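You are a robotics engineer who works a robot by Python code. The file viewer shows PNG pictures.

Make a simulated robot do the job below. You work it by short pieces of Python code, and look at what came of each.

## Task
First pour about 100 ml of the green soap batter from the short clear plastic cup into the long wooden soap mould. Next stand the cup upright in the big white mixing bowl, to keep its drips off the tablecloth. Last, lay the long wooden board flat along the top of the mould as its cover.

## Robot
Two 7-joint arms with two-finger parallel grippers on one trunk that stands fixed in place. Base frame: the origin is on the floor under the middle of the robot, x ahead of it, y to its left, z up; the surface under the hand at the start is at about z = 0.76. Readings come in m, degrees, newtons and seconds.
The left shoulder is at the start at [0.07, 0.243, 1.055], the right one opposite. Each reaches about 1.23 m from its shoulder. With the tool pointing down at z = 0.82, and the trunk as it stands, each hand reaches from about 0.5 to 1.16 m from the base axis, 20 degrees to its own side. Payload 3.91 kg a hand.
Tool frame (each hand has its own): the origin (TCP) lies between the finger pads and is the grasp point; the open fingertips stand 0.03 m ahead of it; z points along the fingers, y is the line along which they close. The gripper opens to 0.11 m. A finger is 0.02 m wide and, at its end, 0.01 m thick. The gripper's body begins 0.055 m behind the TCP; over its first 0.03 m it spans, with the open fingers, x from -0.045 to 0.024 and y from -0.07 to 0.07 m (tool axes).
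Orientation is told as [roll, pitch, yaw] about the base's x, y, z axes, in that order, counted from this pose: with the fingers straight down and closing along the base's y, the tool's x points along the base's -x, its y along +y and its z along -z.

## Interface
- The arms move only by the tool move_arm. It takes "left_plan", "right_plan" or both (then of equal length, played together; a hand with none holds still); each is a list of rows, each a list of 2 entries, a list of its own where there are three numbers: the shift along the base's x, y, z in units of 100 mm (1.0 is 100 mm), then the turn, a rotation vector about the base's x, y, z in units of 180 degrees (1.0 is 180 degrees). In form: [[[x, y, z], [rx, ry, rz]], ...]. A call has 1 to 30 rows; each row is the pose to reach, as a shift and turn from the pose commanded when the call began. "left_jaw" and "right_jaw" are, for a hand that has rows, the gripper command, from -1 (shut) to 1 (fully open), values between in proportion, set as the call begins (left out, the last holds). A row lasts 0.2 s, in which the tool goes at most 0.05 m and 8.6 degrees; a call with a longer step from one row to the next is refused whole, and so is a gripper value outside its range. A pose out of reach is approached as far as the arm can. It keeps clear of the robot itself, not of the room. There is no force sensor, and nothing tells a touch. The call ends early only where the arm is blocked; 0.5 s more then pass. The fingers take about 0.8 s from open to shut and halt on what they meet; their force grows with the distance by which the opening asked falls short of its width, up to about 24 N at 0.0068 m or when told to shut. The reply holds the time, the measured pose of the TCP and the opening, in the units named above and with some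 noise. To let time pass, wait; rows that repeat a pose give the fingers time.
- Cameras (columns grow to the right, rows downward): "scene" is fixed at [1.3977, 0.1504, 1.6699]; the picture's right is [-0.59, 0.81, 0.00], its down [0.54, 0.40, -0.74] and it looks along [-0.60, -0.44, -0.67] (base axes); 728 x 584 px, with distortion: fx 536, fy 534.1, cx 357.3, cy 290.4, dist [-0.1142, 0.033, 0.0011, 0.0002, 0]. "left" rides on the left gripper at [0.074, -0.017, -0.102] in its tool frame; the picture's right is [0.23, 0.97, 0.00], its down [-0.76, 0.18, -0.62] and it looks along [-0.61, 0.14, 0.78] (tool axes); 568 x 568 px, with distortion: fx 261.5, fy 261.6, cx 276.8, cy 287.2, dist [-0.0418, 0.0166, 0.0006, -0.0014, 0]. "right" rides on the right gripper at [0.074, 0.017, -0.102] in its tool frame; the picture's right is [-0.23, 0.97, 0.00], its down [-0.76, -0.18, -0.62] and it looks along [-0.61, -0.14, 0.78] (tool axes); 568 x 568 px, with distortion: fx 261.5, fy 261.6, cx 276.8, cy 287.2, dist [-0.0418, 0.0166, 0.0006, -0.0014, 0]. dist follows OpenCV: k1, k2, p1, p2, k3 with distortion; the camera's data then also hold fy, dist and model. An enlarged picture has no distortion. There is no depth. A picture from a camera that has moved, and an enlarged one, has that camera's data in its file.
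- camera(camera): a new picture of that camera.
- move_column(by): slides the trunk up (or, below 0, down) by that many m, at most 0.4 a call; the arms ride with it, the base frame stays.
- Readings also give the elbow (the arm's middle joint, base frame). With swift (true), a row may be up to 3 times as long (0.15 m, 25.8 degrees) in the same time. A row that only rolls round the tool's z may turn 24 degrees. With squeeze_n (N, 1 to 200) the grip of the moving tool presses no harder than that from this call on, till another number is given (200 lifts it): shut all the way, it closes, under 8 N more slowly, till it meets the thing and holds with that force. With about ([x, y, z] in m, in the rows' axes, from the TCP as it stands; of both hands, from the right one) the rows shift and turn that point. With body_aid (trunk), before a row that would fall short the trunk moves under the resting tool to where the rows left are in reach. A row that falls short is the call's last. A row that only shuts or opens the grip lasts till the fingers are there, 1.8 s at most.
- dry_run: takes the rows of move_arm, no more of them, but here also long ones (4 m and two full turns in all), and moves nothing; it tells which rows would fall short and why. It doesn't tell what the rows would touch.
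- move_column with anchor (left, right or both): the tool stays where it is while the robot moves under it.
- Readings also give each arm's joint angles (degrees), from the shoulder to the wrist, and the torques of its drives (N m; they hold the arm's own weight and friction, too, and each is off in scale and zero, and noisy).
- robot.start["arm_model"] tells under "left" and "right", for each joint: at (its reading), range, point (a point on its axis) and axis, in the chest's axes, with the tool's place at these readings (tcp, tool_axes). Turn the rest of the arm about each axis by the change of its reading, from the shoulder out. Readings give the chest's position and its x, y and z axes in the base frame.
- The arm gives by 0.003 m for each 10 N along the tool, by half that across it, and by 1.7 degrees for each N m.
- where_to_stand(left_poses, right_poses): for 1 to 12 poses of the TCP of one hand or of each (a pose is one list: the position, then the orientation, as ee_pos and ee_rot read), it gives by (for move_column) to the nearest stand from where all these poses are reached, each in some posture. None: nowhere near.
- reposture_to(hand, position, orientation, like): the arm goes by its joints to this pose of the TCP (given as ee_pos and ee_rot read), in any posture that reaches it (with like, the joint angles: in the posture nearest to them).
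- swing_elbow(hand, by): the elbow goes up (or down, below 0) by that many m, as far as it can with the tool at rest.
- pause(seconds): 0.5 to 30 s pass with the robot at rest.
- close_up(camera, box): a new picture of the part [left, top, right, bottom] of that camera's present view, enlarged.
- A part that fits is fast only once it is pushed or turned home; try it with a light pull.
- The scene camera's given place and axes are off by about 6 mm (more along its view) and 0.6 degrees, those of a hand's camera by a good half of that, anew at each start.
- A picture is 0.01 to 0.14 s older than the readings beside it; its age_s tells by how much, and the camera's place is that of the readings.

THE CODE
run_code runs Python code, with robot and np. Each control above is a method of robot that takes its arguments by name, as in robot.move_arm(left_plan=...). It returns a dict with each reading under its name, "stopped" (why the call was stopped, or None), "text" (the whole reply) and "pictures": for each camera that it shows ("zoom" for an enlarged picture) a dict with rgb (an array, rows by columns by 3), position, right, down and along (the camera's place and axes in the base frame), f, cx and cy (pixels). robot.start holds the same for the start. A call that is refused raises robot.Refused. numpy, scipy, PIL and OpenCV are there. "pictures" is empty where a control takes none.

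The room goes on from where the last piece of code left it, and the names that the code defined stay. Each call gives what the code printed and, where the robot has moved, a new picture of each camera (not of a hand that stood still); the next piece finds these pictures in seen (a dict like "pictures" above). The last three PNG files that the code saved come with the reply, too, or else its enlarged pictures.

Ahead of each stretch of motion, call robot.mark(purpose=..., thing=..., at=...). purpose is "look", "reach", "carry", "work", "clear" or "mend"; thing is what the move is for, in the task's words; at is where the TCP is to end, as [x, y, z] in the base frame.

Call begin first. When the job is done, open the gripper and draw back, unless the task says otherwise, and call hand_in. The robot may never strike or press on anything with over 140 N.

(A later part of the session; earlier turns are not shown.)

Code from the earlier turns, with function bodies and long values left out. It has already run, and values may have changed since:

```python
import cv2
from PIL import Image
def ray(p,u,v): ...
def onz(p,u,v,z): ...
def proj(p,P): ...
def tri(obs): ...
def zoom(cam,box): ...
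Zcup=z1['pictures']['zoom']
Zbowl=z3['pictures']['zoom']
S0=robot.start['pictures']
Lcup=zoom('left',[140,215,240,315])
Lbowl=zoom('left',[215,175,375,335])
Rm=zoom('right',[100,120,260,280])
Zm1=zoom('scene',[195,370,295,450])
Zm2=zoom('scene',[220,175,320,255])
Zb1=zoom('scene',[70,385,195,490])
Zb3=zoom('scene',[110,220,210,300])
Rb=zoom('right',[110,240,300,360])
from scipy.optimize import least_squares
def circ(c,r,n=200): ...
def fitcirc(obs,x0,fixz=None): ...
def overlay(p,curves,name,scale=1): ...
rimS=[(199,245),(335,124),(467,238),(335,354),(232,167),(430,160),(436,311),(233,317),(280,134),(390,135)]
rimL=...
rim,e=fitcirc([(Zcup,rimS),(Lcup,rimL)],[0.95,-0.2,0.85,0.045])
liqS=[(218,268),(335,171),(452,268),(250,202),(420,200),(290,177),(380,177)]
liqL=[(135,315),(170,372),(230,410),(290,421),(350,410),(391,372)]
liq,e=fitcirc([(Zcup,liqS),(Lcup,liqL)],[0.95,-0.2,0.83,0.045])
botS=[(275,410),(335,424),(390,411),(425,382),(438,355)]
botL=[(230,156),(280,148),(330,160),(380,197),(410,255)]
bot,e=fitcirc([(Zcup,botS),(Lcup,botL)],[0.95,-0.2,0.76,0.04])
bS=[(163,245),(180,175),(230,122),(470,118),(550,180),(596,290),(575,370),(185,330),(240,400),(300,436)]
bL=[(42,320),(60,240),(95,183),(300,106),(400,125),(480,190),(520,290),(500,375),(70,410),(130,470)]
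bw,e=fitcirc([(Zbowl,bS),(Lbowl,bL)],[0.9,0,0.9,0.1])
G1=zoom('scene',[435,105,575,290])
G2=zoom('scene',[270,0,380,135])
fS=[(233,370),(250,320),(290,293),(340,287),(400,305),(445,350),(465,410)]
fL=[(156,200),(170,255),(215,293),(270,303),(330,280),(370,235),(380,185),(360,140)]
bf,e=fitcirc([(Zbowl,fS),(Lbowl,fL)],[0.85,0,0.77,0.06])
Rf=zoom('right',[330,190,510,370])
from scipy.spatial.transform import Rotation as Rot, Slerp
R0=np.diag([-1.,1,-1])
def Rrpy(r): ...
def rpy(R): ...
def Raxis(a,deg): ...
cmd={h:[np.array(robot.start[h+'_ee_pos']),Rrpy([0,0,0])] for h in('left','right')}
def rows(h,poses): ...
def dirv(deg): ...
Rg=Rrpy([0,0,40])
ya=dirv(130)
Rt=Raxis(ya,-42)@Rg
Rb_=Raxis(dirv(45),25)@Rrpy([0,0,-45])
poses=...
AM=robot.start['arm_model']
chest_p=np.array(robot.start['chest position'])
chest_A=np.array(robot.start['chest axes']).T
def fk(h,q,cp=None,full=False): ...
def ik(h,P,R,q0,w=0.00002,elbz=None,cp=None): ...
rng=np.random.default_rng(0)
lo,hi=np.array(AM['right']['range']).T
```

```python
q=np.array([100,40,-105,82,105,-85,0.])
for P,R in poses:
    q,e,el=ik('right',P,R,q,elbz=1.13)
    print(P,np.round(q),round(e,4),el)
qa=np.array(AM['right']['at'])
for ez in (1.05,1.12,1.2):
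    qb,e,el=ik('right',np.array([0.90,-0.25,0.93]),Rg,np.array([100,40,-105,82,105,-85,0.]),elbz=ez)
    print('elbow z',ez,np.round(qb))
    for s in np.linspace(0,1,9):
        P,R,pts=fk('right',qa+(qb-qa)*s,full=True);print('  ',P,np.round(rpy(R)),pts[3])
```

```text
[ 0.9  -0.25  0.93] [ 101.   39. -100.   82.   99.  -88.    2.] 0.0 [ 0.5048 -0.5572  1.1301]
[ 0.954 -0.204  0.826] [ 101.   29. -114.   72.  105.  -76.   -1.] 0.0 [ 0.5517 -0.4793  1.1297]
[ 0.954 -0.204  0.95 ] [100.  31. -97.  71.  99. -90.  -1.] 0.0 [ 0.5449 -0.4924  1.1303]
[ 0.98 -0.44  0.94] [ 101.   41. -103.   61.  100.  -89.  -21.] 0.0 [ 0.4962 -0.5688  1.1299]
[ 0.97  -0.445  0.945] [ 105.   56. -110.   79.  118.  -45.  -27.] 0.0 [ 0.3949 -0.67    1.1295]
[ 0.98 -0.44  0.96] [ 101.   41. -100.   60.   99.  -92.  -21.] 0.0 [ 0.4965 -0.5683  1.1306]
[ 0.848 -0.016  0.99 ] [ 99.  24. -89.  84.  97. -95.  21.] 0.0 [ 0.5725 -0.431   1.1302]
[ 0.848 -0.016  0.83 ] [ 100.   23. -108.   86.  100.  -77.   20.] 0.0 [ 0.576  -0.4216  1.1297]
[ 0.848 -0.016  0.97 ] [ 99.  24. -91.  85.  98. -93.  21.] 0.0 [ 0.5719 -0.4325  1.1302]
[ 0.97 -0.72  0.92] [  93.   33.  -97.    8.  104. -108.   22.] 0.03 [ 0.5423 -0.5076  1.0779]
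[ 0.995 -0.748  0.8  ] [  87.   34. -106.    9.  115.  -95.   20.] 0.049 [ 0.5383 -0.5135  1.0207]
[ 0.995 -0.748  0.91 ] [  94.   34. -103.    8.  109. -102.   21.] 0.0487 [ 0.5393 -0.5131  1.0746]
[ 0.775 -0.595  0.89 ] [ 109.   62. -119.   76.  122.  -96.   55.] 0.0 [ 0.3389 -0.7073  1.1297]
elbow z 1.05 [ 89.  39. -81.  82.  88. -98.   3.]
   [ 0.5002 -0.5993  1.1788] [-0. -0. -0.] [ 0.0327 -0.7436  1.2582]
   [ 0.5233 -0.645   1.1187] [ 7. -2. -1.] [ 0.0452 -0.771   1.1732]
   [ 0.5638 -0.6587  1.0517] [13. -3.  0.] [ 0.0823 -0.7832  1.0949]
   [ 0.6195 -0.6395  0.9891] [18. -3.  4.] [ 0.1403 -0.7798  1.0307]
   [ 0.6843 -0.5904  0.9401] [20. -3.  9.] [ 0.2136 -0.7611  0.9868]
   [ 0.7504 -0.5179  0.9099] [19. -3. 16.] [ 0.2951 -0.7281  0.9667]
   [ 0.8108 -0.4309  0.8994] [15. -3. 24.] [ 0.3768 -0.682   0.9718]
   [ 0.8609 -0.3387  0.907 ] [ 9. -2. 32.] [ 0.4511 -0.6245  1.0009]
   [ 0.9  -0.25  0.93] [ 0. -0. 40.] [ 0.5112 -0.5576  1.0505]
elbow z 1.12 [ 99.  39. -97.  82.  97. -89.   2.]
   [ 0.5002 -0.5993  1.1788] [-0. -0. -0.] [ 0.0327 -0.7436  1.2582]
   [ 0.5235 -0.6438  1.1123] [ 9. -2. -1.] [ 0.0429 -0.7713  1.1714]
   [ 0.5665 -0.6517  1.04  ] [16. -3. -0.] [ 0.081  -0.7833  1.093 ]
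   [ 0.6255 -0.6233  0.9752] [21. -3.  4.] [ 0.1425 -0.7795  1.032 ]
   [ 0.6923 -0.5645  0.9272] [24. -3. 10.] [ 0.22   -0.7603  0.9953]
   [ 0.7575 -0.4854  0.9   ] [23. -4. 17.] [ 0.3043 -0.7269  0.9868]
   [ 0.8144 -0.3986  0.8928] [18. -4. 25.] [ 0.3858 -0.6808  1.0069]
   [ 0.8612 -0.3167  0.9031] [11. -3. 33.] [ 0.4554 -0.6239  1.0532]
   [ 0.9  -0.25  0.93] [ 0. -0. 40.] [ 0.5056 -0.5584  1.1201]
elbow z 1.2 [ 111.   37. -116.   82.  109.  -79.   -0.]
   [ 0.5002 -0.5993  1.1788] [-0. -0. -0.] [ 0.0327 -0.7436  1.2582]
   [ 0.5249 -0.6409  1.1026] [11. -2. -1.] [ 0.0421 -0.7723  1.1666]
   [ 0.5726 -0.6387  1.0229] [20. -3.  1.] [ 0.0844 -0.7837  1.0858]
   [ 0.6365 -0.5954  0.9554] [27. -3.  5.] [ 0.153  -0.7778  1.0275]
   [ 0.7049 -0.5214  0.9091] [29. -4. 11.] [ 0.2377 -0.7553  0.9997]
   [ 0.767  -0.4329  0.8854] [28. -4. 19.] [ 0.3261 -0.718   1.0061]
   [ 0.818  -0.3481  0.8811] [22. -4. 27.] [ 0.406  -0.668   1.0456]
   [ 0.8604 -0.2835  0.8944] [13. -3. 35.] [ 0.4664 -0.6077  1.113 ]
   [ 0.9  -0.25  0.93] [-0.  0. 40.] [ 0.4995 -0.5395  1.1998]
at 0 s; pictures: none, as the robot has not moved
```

```python
from scipy.interpolate import CubicSpline, PchipInterpolator
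def smooth(s): return s*s*(3-2*s)
def path(h,wps,vmax=0.045,wmax=7.5,n=None,start=None,ease=smooth):
    st=cmd[h] if start is None else start
    Ps=np.array([st[0]]+[w[0] for w in wps]);Rs=[st[1]]+[w[1] for w in wps]
    rv=np.array([Rot.from_matrix(R@Rs[0].T).as_rotvec() for R in Rs])
    d=np.maximum(np.linalg.norm(np.diff(Ps,axis=0),axis=1)/vmax,np.degrees(np.linalg.norm(np.diff(rv,axis=0),axis=1))/wmax)
    t=np.r_[0,np.cumsum(d)];t=t/t[-1]
    fP=PchipInterpolator(t,Ps);fR=PchipInterpolator(t,rv)
    N=n or 2
    while True:
        s=ease(np.linspace(0,1,N+1))
        P=fP(s);R=[Rot.from_rotvec(r).as_matrix()@Rs[0] for r in fR(s)]
        dp=np.linalg.norm(np.diff(P,axis=0),axis=1).max()
        dr=max(np.degrees(Rot.from_matrix(R[i+1]@R[i].T).magnitude()) for i in range(N))
        if dp<=vmax and dr<=wmax: break
        N+=1
    return list(zip(P[1:],R[1:]))
last={}
def show(r,h='right'):
    print('t',r['time_s'],'stopped',r['stopped'],'pos',r[h+'_ee_pos'],'rot',r[h+'_ee_rot'],'w',r[h+'_width'],'q',r[h+'_joint angles'],'elbow',r[h+'_elbow'],'chest',r.get('chest position'))
    print('   cmd',cmd[h][0],rpy(cmd[h][1]),'tau',r[h+'_joint torques'])
def go(h,poses,jaw=None,**kw):
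    a={h+'_plan':rows(h,poses)}
    if jaw is not None: a[h+'_jaw']=jaw
    r=robot.move_arm(**a,**kw)
    cmd[h]=[np.array(poses[-1][0]),poses[-1][1]]
    last['r']=r;show(r,h);return r
tgt=np.array([0.62,0.18,1.13])
pl=path('left',[(tgt,Rrpy([0,0,0]))]);print(len(pl))
robot.mark(purpose='clear',thing='big white mixing bowl',at=list(map(float,tgt)))
r=go('left',pl)
cupc=np.array([0.9536,-0.2037,0.8308])
hov=np.array([*(cupc[:2]-0.085*dirv(40)[:2]),0.99])
qb,e,el=ik('right',hov,Rg,np.array([100,40,-105,82,105,-85,0.]),elbz=1.13);print(hov,np.round(qb))
for s in np.linspace(0,1,9):
    P,R,pts=fk('right',qa+(qb-qa)*s,full=True);print('  ',P,np.round(rpy(R)),pts[3])
robot.mark(purpose='reach',thing='short clear plastic cup',at=list(map(float,hov)))
r=robot.reposture_to(hand='right',position=list(map(float,hov)),orientation=[0,0,40],like=list(map(float,qb)))
cmd['right']=[hov.copy(),Rg];show(r)
```

```text
9
t 2.8 stopped None pos [0.6203, 0.1816, 1.1309] rot [0.1, 0.1, 0.1] w 0.1097 q [110.3, 49.2, -82.5, 116.9, -67.5, 103.8, -108.7] elbow [0.4277, 0.6309, 1.1908] chest [0.0059, -0.003, 1.0524]
   cmd [0.62 0.18 1.13] [0. 0. 0.] tau [53.75, -9.09, 20.39, -4.1, 0.05, 0.26, 0.14]
[ 0.8885 -0.2583  0.99  ] [100.  41. -92.  83.  97. -95.   3.]
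   [ 0.5002 -0.5993  1.1788] [-0. -0. -0.] [ 0.0327 -0.7436  1.2582]
   [ 0.5205 -0.6432  1.1191] [ 8. -2. -1.] [ 0.0418 -0.7709  1.1729]
   [ 0.5608 -0.6525  1.0542] [15. -3.  0.] [ 0.0788 -0.7832  1.0959]
   [ 0.6178 -0.6275  0.997 ] [20. -3.  4.] [ 0.1392 -0.7801  1.0363]
   [ 0.6835 -0.573   0.9567] [23. -4. 10.] [ 0.2156 -0.7622  1.0009]
   [ 0.7486 -0.4978  0.9373] [22. -4. 17.] [ 0.299  -0.7303  0.9935]
   [ 0.806  -0.4131  0.9381] [18. -4. 26.] [ 0.3795 -0.686   1.0148]
   [ 0.8523 -0.3301  0.9563] [10. -3. 33.] [ 0.4482 -0.6309  1.0622]
   [ 0.8885 -0.2583  0.99  ] [ 0. -0. 40.] [ 0.4975 -0.567   1.1302]
t 9.3 stopped None pos [0.8881, -0.2597, 0.991] rot [0.0, 0.1, 39.9] w 0.1101 q [98.9, 41.5, -88.6, 84.6, 95.6, -97.5, 3.7] elbow [0.4971, -0.5719, 1.1194] chest [0.0108, -0.0005, 1.0495]
   cmd [ 0.8885 -0.2583  0.99  ] [ 0.  0. 40.] tau [49.46, -4.4, 18.17, -0.7, -0.05, -0.01, 0.15]
at 9 s; pictures: scene, right, left
```

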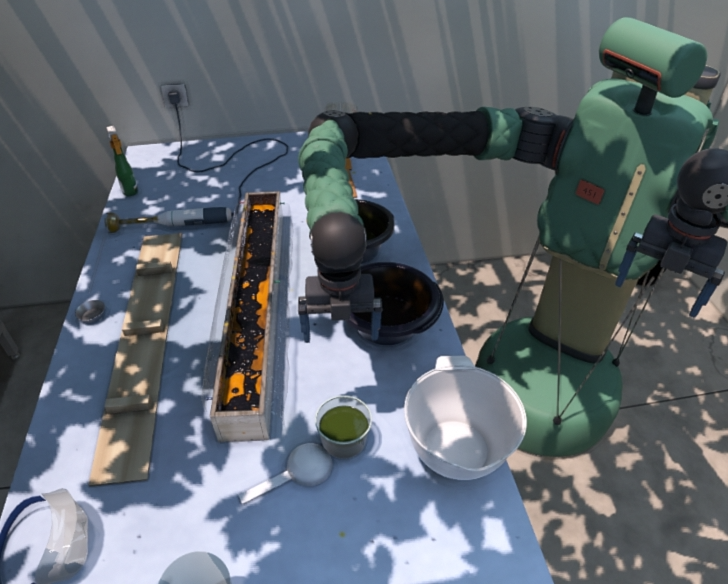

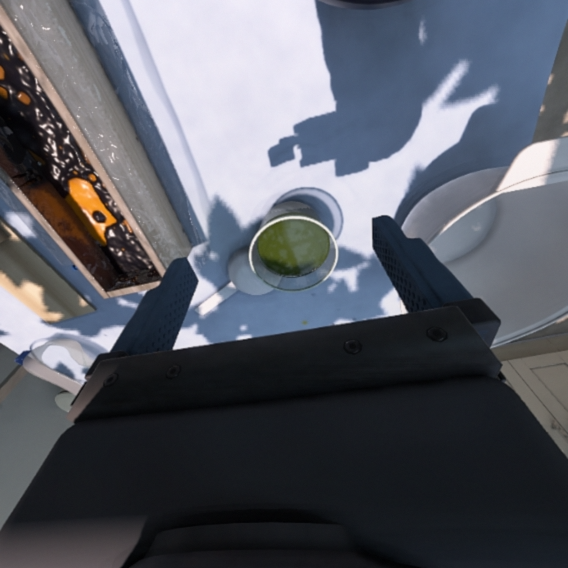

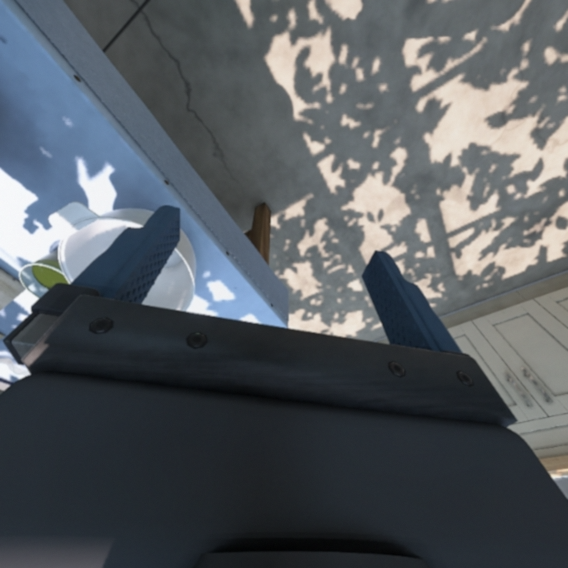

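```python
H1=seen['right']
Hcup=zoom('right',[240,190,350,300])
Hm=zoom('right',[70,190,220,340])
overlay(Hcup,[circ(rim,rim[3]),circ(liq,liq[3]),circ(bot,bot[3])],'a.png',2)
Image.fromarray(Hm['rgb']).save('b.png')
Hfull=zoom('right',[150,180,430,340]);Image.fromarray(Hfull['rgb']).save('c.png')
```

```text
at 9 s; pictures: a.png, b.png, c.png
```

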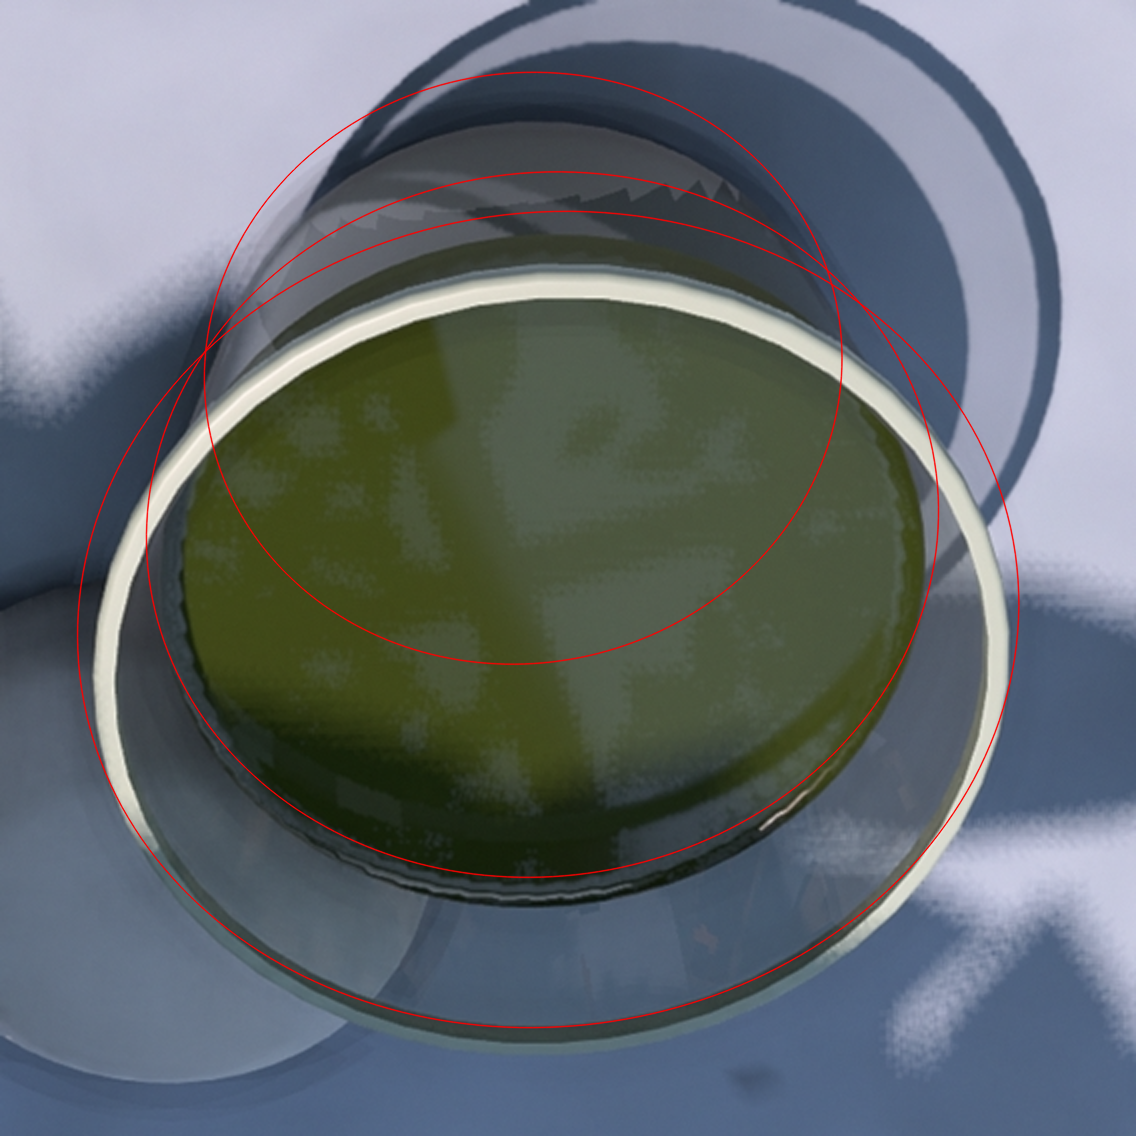

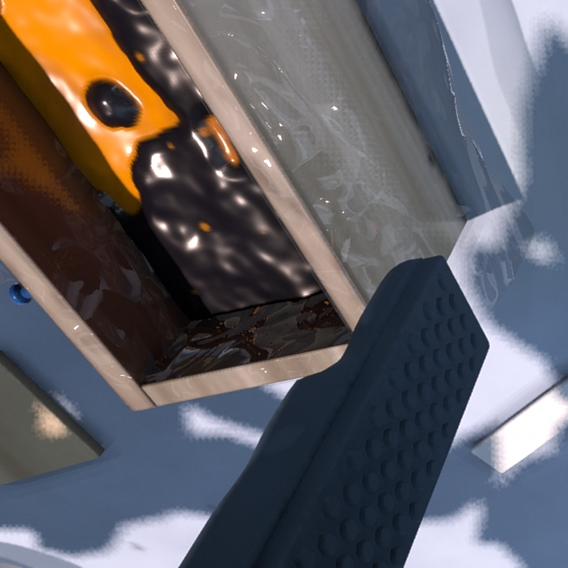

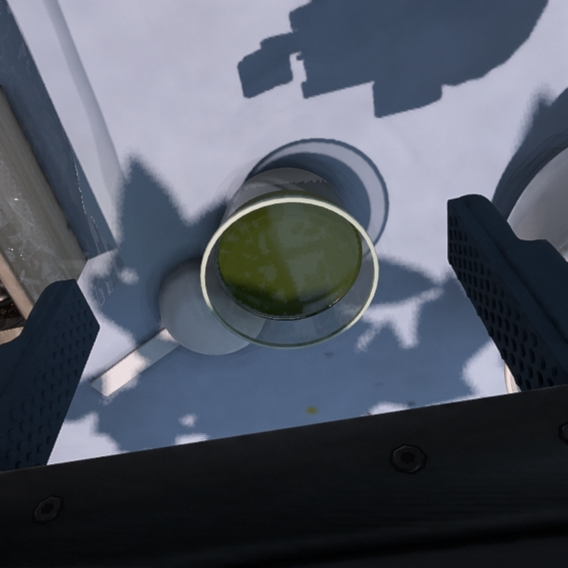

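```python
def toolpose(r,h='right'): return np.array(r[h+'_ee_pos']),Rrpy(r[h+'_ee_rot'])
def cam2tool(p,h='right'):
    # tool pose implied by the camera data
    s=1 if h=='right' else -1
    return None
Pt,Rt_=toolpose(r)
print('cam in tool',Rt_.T@(H1['position']-Pt),Rt_.T@H1['right'],Rt_.T@H1['down'],Rt_.T@H1['along'])
FA=zoom('right',[355,200,455,320]);FB=zoom('right',[120,245,220,365])
def fing(s,w=0.055): return np.array([[0.01,s*w,-0.05],[0.01,s*w,0.03],[-0.01,s*w,0.03],[-0.01,s*w,-0.05]])
overlay(FA,[fing(1)@Rt_.T+Pt],'a.png',2);overlay(FB,[fing(-1)@Rt_.T+Pt],'b.png',2)
GS=zoom('scene',[285,260,405,356])
overlay(GS,[fing(1)@Rt_.T+Pt,fing(-1)@Rt_.T+Pt],'c.png',2)
```

```text
cam in tool [ 0.0714  0.0183 -0.1002] [-0.2276  0.9737 -0.0004] [-0.7617 -0.1783 -0.6228] [-0.6066 -0.1414  0.7823]
at 9 s; pictures: a.png, b.png, c.png
```

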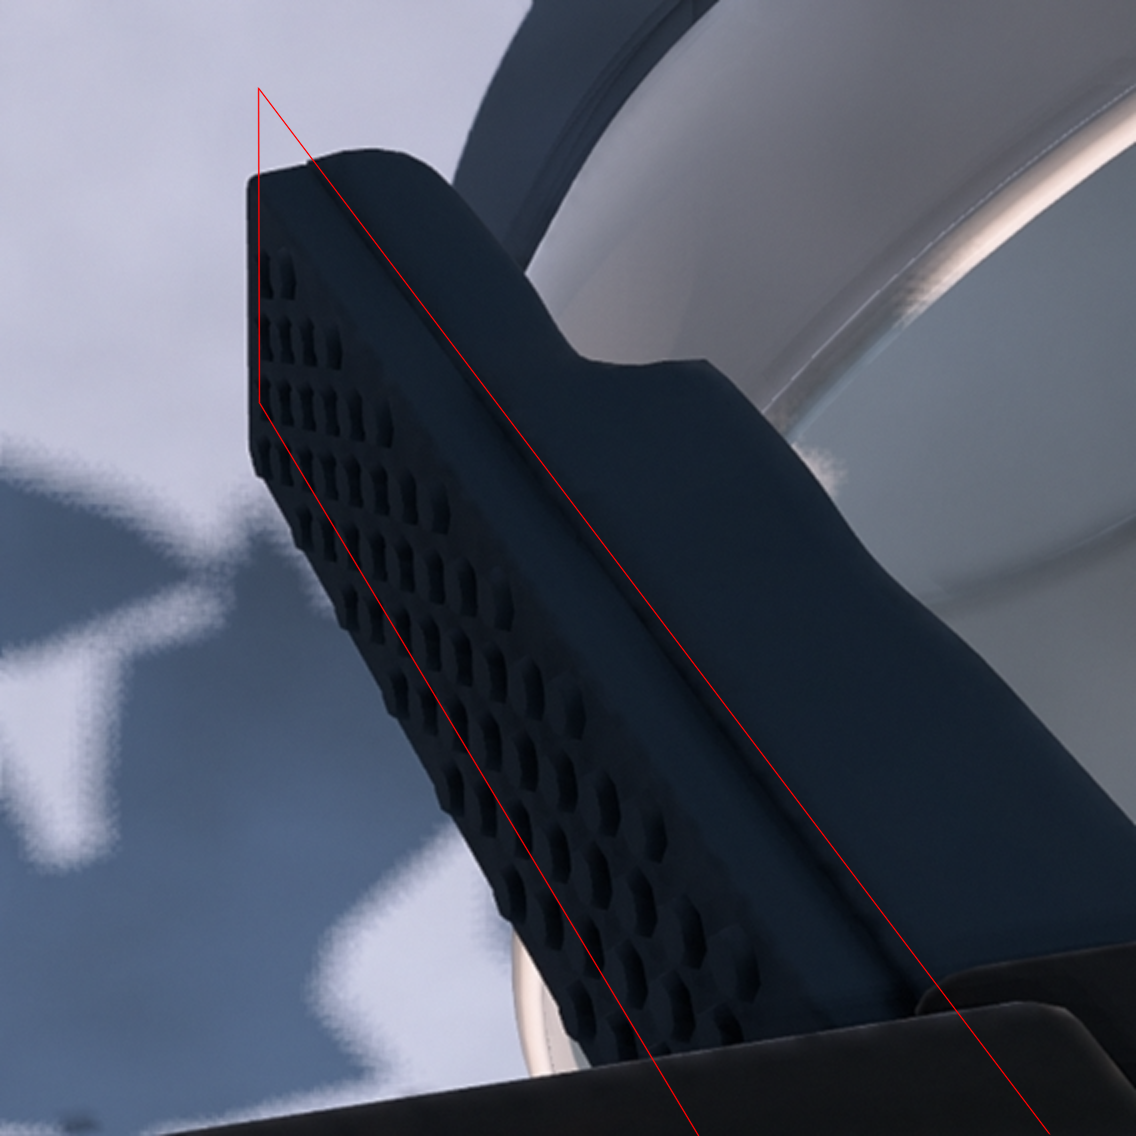

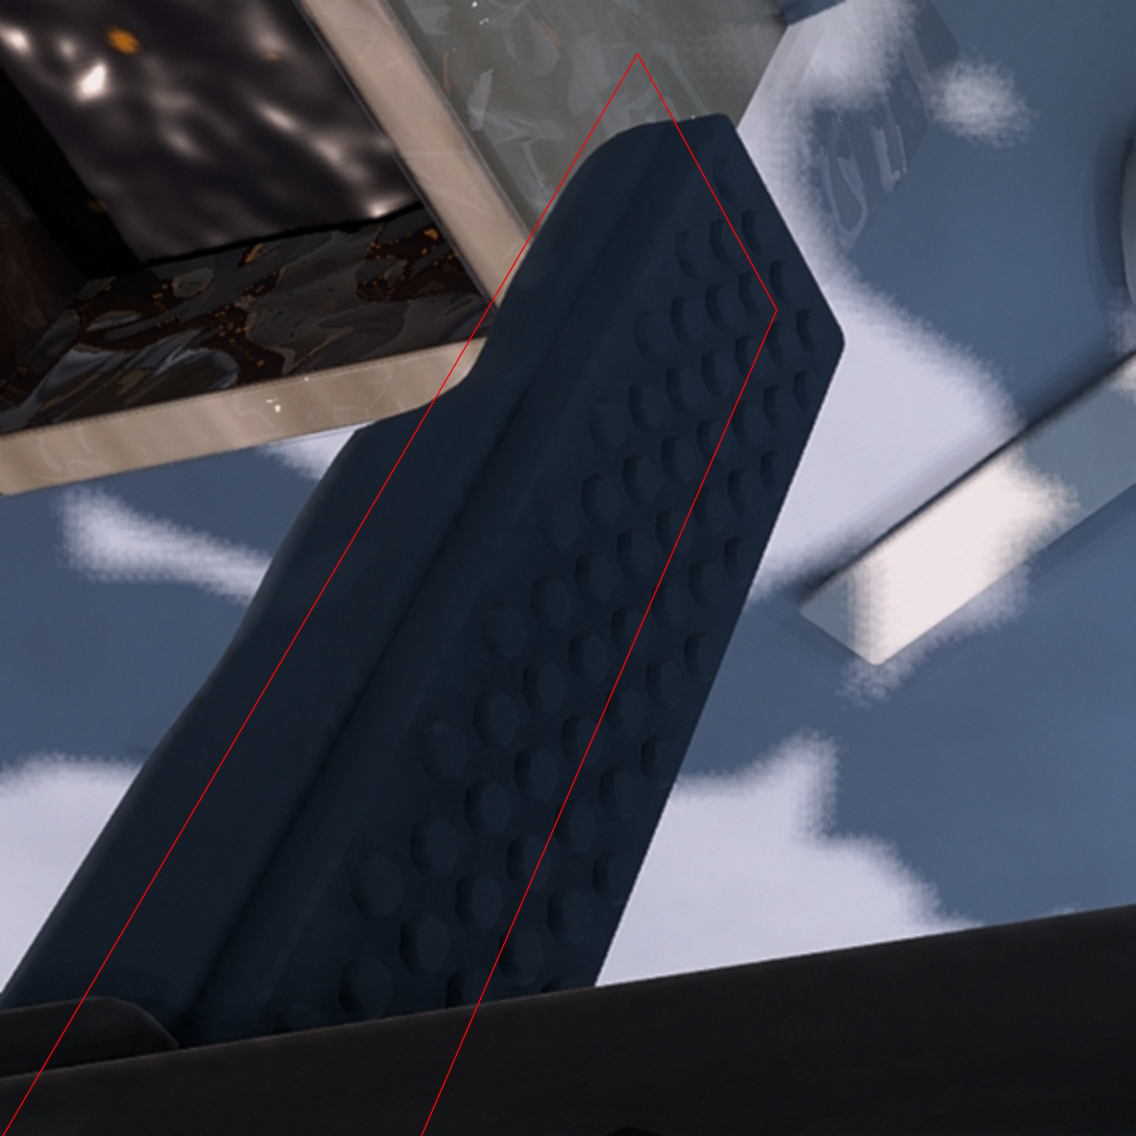

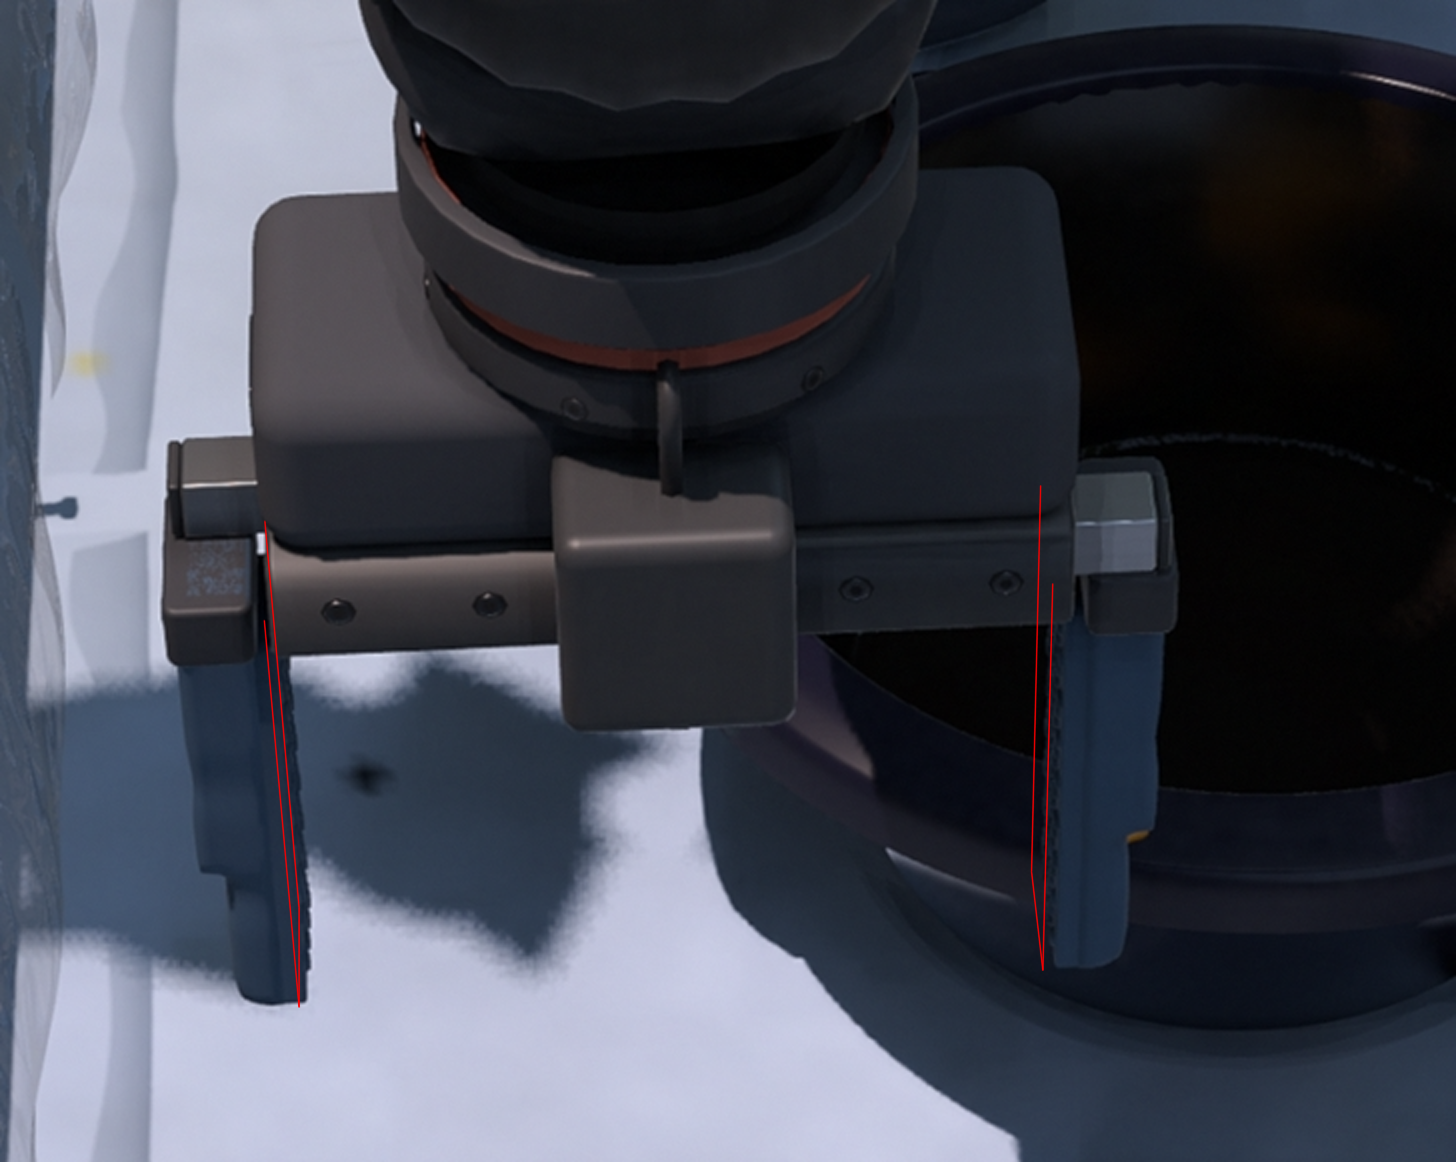

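```python
for i in range(4):
    rr=robot.camera(camera='right');p=rr['pictures']['right']
    print(rr['time_s'],rr.get('right_ee_pos'),rr.get('right_ee_rot'),p['position'],p['along'],rr.get('chest position'))
print(H1['position'],Hcup['position'],FA['position'])
print(rr['text'])
```

```text
Traceback (most recent call last):
  File "code15", line 3, in <module>
    print(rr['time_s'],rr.get('right_ee_pos'),rr.get('right_ee_rot'),p['position'],p['along'],rr.get('chest position'))
          ~~^^^^^^^^^^
KeyError: 'time_s'
at 9 s; pictures: none, as the robot has not moved
```

```python
for i in range(3):
    rr=robot.camera(camera='right');p=rr['pictures']['right']
    print(p['position'],p['along'],p['right'],p['age_s'])
print(H1['position'],Hcup['position'],FA['position'])
print(rr['text'],rr.keys())
Pc,Rc=cmd['right'];print('cam in cmd tool',Rc.T@(H1['position']-Pc))
print(r['pictures'].keys())
```

```text
[ 0.8217 -0.2914  1.0913] [ 0.555   0.2797 -0.7834] [-0.45   0.893  0.   ] 0.096
[ 0.8217 -0.2914  1.0913] [ 0.555   0.2797 -0.7834] [-0.45   0.893  0.   ] 0.096
[ 0.8217 -0.2914  1.0913] [ 0.555   0.2797 -0.7834] [-0.45   0.893  0.   ] 0.096
[ 0.8217 -0.2914  1.0913] [ 0.8217 -0.2914  1.0913] [ 0.8217 -0.2914  1.0913]
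taken dict_keys(['stopped', 'text', 'taken', 'pictures'])
cam in cmd tool [ 0.0724  0.0176 -0.1013]
dict_keys([])
at 9 s; pictures: none, as the robot has not moved
```

```python
def corr(p,c,s=np.zeros(3)):
    A=np.stack([p['right'],p['down'],p['along']],1)
    U,_,Vt=np.linalg.svd(A);A=U@Vt
    A2=A@Rot.from_rotvec(c[3:6]).as_matrix()
    q=dict(p);q['position']=np.array(p['position'])+A@c[:3]+s
    q['right'],q['down'],q['along']=A2.T;return q
# (picture, camera, shot)
PIC={'Zm1':(Zm1,'s',None),'Zm2':(Zm2,'s',None),'Zb1':(Zb1,'s',None),'Zb3':(Zb3,'s',None),'S0':(S0['scene'],'s',None),'GS':(GS,'s',None),'G1':(G1,'s',None),'G2':(G2,'s',None),'Zcup':(Zcup,'s',None),'Zbowl':(Zbowl,'s',None),
 'Rm':(Rm,'r',0),'Rb':(Rb,'r',0),'Hm':(Hm,'r',1),'Hcup':(Hcup,'r',1),'Hfull':(Hfull,'r',1),'FA':(FA,'r',1),'FB':(FB,'r',1),'Lcup':(Lcup,'l',2),'Lbowl':(Lbowl,'l',2)}
PTS={'mfi':[('Zm2',437,123),('Rm',122,112)],'mfo':[('Zm2',191,131),('Rm',58,293)],'gp':[('Zm2',466,208),('Rm',245,148)],'rp':[('Zm2',153,201),('Rm',136,353)],'os':[('Zm2',168,326),('Rm',325,441)],
 'bfo':[('Zb3',252,126),('Rb',57,277)],'bfi':[('Zb3',526,103),('Rb',87,188)],'sp':[('Zm2',597,343),('Rm',308,8)],'ys':[('S0',342.5,534),('Lbowl',72,501),('Hfull',312,411)],
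 'mno':[('Zm1',116,334),('Hm',134,411)],'mnb':[('Zm1',538,500),('Hm',467,219)],'bp':[('Zm1',97,208),('Hm',15,294)],'od':[('Zm1',297,273),('Hm',204,227)],'bni':[('Zb1',448,507),('Hm',103,452)],'ds':[('Hcup',376,540),('Lcup',510,458)]}
rimH=[(u/2,v/2) for u,v in [(95,680),(130,510),(250,368),(400,290),(570,266),(740,300),(880,385),(975,505),(1009,660),(965,825),(830,965),(540,1054),(300,1000),(150,870)]]
CIRC={'rim':[('Zcup',rimS),('Lcup',rimL),('Hcup',rimH)],'bot':[('Zcup',botS),('Lcup',botL),('Hcup',[(u/2,v/2) for u,v in[(330,190),(420,140),(530,121),(640,138),(740,190)]])],
 'bw':[('Zbowl',bS),('Lbowl',bL)],'bf':[('Zbowl',fS),('Lbowl',fL)]}
CI0={'rim':rim,'bot':bot,'bw':bw,'bf':bf}
# fingers: (picture,u,v,tool pose,sign x,sign y)
def tool_from_cam(p,h='right'):
    s=1 if h=='right' else -1
    At=np.array([[-0.2276*s,0.9737,0],[-0.7620,-0.1782*s,-0.6226],[-0.6063,-0.1414*s,0.7826]]).T
    A=np.stack([p['right'],p['down'],p['along']],1);U,_,Vt=np.linalg.svd(A@At.T);R=U@Vt
    return np.array(p['position'])-R@np.array([0.074,0.017*s,-0.102]),R
T1=tool_from_cam(H1)
FING=[('FA',124,88.5,T1,1,1,1),('FA',125,232,T1,-1,1,1),('FB',364,57.5,T1,1,-1,1),('FB',422.5,171.5,T1,-1,-1,1),
      ('GS',152.5,501,(np.array([0.8885,-0.2588,0.9903]),Rg),-1,-1,None),('GS',527.5,483,(np.array([0.8885,-0.2588,0.9903]),Rg),-1,1,None)]
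def bundle(verbose=True):
    pk=list(PTS);ck=list(CIRC);ns=1+max(v[2] for v in PIC.values() if v[2] is not None)
    x0=np.r_[np.zeros(18+3*ns),[0.009,0.0553,0.03],np.concatenate([tri([(PIC[n][0],u,v) for n,u,v in PTS[k]])[0] for k in pk]),np.concatenate([CI0[k] for k in ck])]
    def unpack(x):
        C={'s':x[0:6],'r':x[6:12],'l':x[12:18]};Sh=x[18:18+3*ns].reshape(-1,3);i=18+3*ns
        F=x[i:i+3];i+=3;X=dict(zip(pk,x[i:i+3*len(pk)].reshape(-1,3)));i+=3*len(pk);K=dict(zip(ck,x[i:].reshape(-1,4)))
        return C,Sh,F,X,K
    def res(x):
        C,Sh,F,X,K=unpack(x)
        Q={n:corr(p,C[c],np.zeros(3) if s is None else Sh[s]) for n,(p,c,s) in PIC.items()}
        o=[C['s'][:3]/[.004,.004,.008],C['s'][3:]/0.007,C['r'][:3]/[.003,.003,.005],C['r'][3:]/0.004,C['l'][:3]/[.003,.003,.005],C['l'][3:]/0.004,Sh.ravel()/0.0007,(F-[0.0095,0.0553,0.03])/[0.001,0.0004,0.0007]]
        for k in pk:
            for n,u,v in PTS[k]:
                oo,d=ray(Q[n],u,v);w=X[k]-oo;o.append((w-d*(w@d))/(0.0003+0.0008*np.linalg.norm(w)))
        for k in ck:
            for n,pts in CIRC[k]:
                o.append([(np.hypot(*(onz(Q[n],u,v,K[k][2])[:2]-K[k][:2]))-K[k][3])/(0.0005 if k.startswith('rim') else 0.0015) for u,v in pts])
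        for n,u,v,(P,R),sx,sy,s in FING:
            W=P+R@(F*[sx,sy,1])+(0 if s is None else Sh[s]);oo,d=ray(Q[n],u,v);w=W-oo;o.append((w-d*(w@d))/(0.0003 if s is not None else 0.0009))
        return np.concatenate(o)
    s=least_squares(res,x0,x_scale=0.001)
    out=unpack(s.x)
    if verbose:
        print('cost',s.cost,len(s.fun),'max',np.abs(s.fun).max())
        for a in out: print(a)
    return out
C,Sh,F,X,K=bundle()
```

```text
cost 26.50282371038906 227 max 1.7315405897298102
{'s': array([ 0.0003,  0.0008, -0.0014, -0.0004, -0.0017, -0.0062]), 'r': array([ 0.0003, -0.0018, -0.0061,  0.0005, -0.0047, -0.0023]), 'l': array([-0.0016,  0.0025,  0.0012,  0.0021,  0.0001,  0.0009])}
[[ 0.      0.     -0.0001]
 [-0.0001 -0.0002  0.    ]
 [ 0.0001 -0.0001  0.0001]]
[0.0097 0.0553 0.0301]
{'mfi': array([ 0.4585, -0.8171,  0.8466]), 'mfo': array([ 0.5219, -0.8921,  0.8463]), 'gp': array([ 0.485 , -0.7776,  0.8348]), 'rp': array([ 0.5601, -0.8768,  0.8392]), 'os': array([ 0.6255, -0.7999,  0.8473]), 'bfo': array([ 0.7748, -1.0702,  0.7633]), 'bfi': array([ 0.6965, -0.9936,  0.7618]), 'sp': array([ 0.4442, -0.7506,  0.7583]), 'ys': array([ 1.106 , -0.0923,  0.7604]), 'mno': array([ 1.1072, -0.3938,  0.8489]), 'mnb': array([ 1.0432, -0.3195,  0.7602]), 'bp': array([ 1.0803, -0.4344,  0.841 ]), 'od': array([ 1.0513, -0.3939,  0.812 ]), 'bni': array([ 1.2445, -0.4404,  0.7619]), 'ds': array([ 1.0428, -0.1135,  0.7583])}
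{'rim': array([ 0.9558, -0.2036,  0.8311,  0.0525]), 'bot': array([ 0.9555, -0.2035,  0.7634,  0.0429]), 'bw': array([ 0.851 , -0.0156,  0.8907,  0.1066]), 'bf': array([ 0.8474, -0.0167,  0.769 ,  0.0617])}
at 9 s; pictures: none, as the robot has not moved
```

```python
cupc=K['rim'][:3].copy()
pre=np.array([*(cupc[:2]-0.045*dirv(40)[:2]),0.875])
pl=path('right',[(pre,Rg)],vmax=0.035)
print(len(pl),robot.dry_run(right_plan=rows('right',pl))['text'])
robot.mark(purpose='reach',thing='short clear plastic cup',at=[float(cupc[0]),float(cupc[1]),0.826])
r=go('right',pl)
Ncup=zoom('right',[180,170,390,380])
q=corr(Ncup,C['r'])
overlay(q,[circ(K['rim'],K['rim'][3]),circ(K['bot'],K['bot'][3])],'a.png',2)
```

```text
6 every row is in reach
t 10.9 stopped None pos [0.9208, -0.2334, 0.8743] rot [0.0, 0.2, 39.9] w 0.1101 q [91.2, 37.9, -89.8, 80.8, 90.5, -90.7, 3.0] elbow [0.5188, -0.5441, 1.0672] chest [0.0102, -0.0002, 1.055]
   cmd [ 0.9213 -0.2325  0.875 ] [ 0.  0. 40.] tau [51.18, -1.52, 19.85, 0.76, -0.19, 0.06, 0.03]
at 11 s; pictures: scene, right, a.png
```

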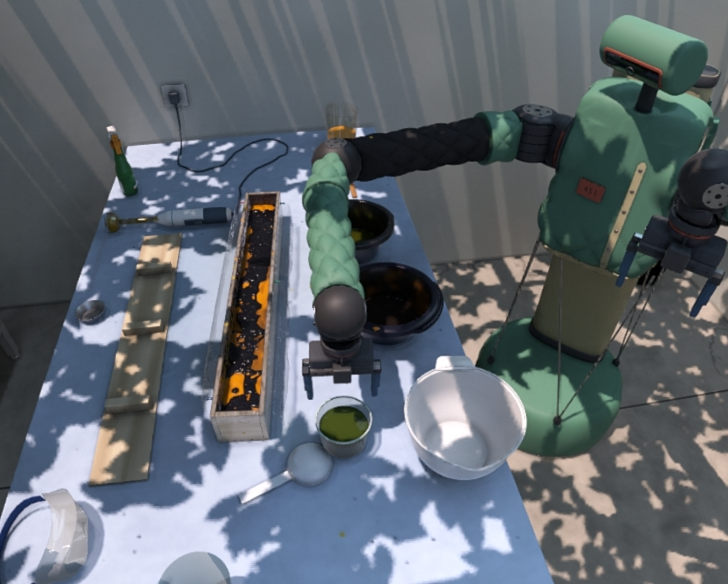

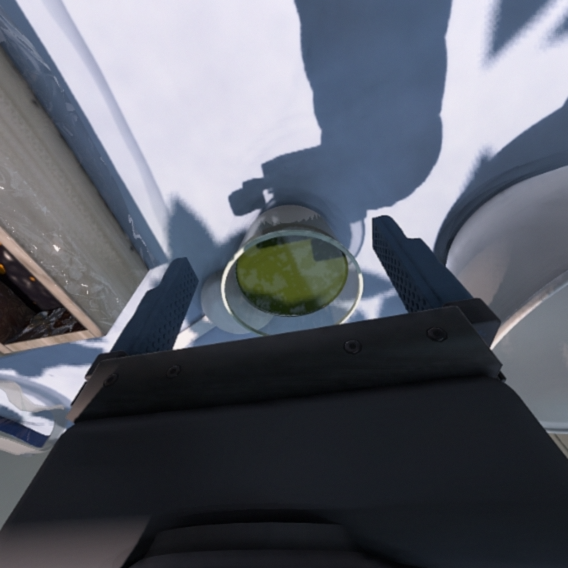

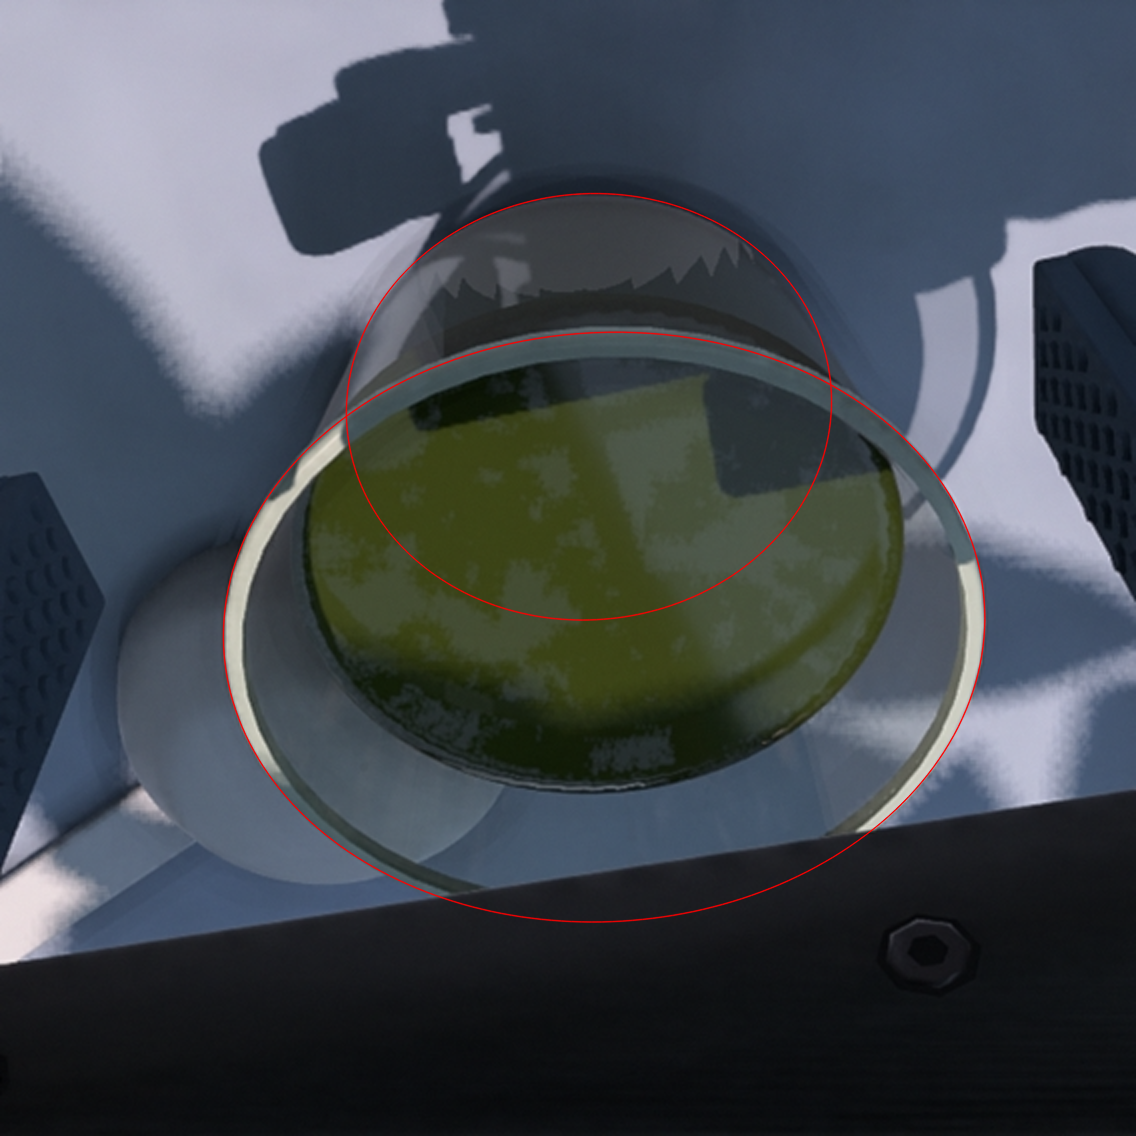

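```python
h2=lambda L:[(u/2,v/2) for u,v in L]
PIC['Ncup']=(Ncup,'r',3)
rimN=h2([(224,640),(250,530),(330,420),(450,352),(610,326),(760,350),(890,425),(960,515),(985,625),(950,745),(875,828),(260,760),(340,845),(430,892)])
CIRC['rim'].append(('Ncup',rimN))
CIRC['bot'].append(('Ncup',h2([(440,235),(510,205),(595,194),(680,205),(750,240)])))
liqH=h2([(180,580),(205,700),(300,830),(420,895),(540,908),(700,870),(830,775),(900,670),(925,560),(900,450),(545,235),(400,265),(700,255)])
liqN=h2([(303,540),(330,660),(420,745),(520,785),(610,792),(720,770),(820,712),(885,620),(904,530),(610,292),(480,318),(740,318)])
CIRC['rimliq']=[('Zcup',liqS),('Hcup',liqH),('Ncup',liqN),('Lcup',liqL)];CI0['rimliq']=liq
inH=h2([(117,680),(150,525),(265,385),(410,320),(570,298),(730,325),(865,402),(955,510),(988,660),(945,815)])
inN=h2([(245,640),(270,535),(345,440),(460,382),(610,357),(750,378),(875,440),(940,520),(964,625),(930,740),(280,765)])
CIRC['rimin']=[('Hcup',inH),('Ncup',inN)];CI0['rimin']=rim-[0,0,0,0.003]
C,Sh,F,X,K=bundle()
for n,nm in(('Hcup','a.png'),('Ncup','b.png')):
    p,c,s=PIC[n];overlay(corr(p,C[c],Sh[s]),[circ(K[k],K[k][3]) for k in('rimliq','rimin')],nm,2)
Image.fromarray(cv2.resize(zoom('scene',[310,390,380,465])['rgb'],None,fx=1.5,fy=1.5,interpolation=cv2.INTER_CUBIC)).save('c.png')
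```

```text
cost 59.660594809726966 308 max 2.5850694502506655
{'s': array([-0.0002,  0.0006,  0.0009, -0.0008, -0.0012, -0.0069]), 'r': array([ 0.0001, -0.0012, -0.006 ,  0.0045, -0.0041, -0.0026]), 'l': array([-0.0014,  0.0025,  0.0012,  0.0039, -0.001 , -0.0006])}
[[ 0.      0.     -0.0001]
 [ 0.0001 -0.0002  0.0002]
 [ 0.0001 -0.      0.0001]
 [-0.0001 -0.0002 -0.0001]]
[0.0097 0.0553 0.0301]
{'mfi': array([ 0.4575, -0.8177,  0.8447]), 'mfo': array([ 0.5212, -0.8925,  0.8446]), 'gp': array([ 0.4841, -0.778 ,  0.833 ]), 'rp': array([ 0.5593, -0.8771,  0.8375]), 'os': array([ 0.6248, -0.7999,  0.8457]), 'bfo': array([ 0.7739, -1.0701,  0.7613]), 'bfi': array([ 0.6956, -0.9935,  0.7599]), 'sp': array([ 0.4429, -0.7509,  0.7562]), 'ys': array([ 1.1051, -0.0928,  0.7599]), 'mno': array([ 1.1065, -0.3936,  0.8489]), 'mnb': array([ 1.0425, -0.3197,  0.7599]), 'bp': array([ 1.0797, -0.4342,  0.8411]), 'od': array([ 1.0507, -0.3938,  0.812 ]), 'bni': array([ 1.2434, -0.4402,  0.7614]), 'ds': array([ 1.0417, -0.1142,  0.7584])}
{'rim': array([ 0.9553, -0.2038,  0.831 ,  0.0525]), 'bot': array([ 0.955 , -0.2039,  0.7635,  0.0431]), 'bw': array([ 0.8505, -0.0161,  0.8903,  0.1065]), 'bf': array([ 0.8467, -0.0173,  0.7685,  0.0616]), 'rimliq': array([ 0.9545, -0.2033,  0.8084,  0.0459]), 'rimin': array([ 0.9566, -0.203 ,  0.8298,  0.0503])}
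at 11 s; pictures: a.png, b.png, c.png
```

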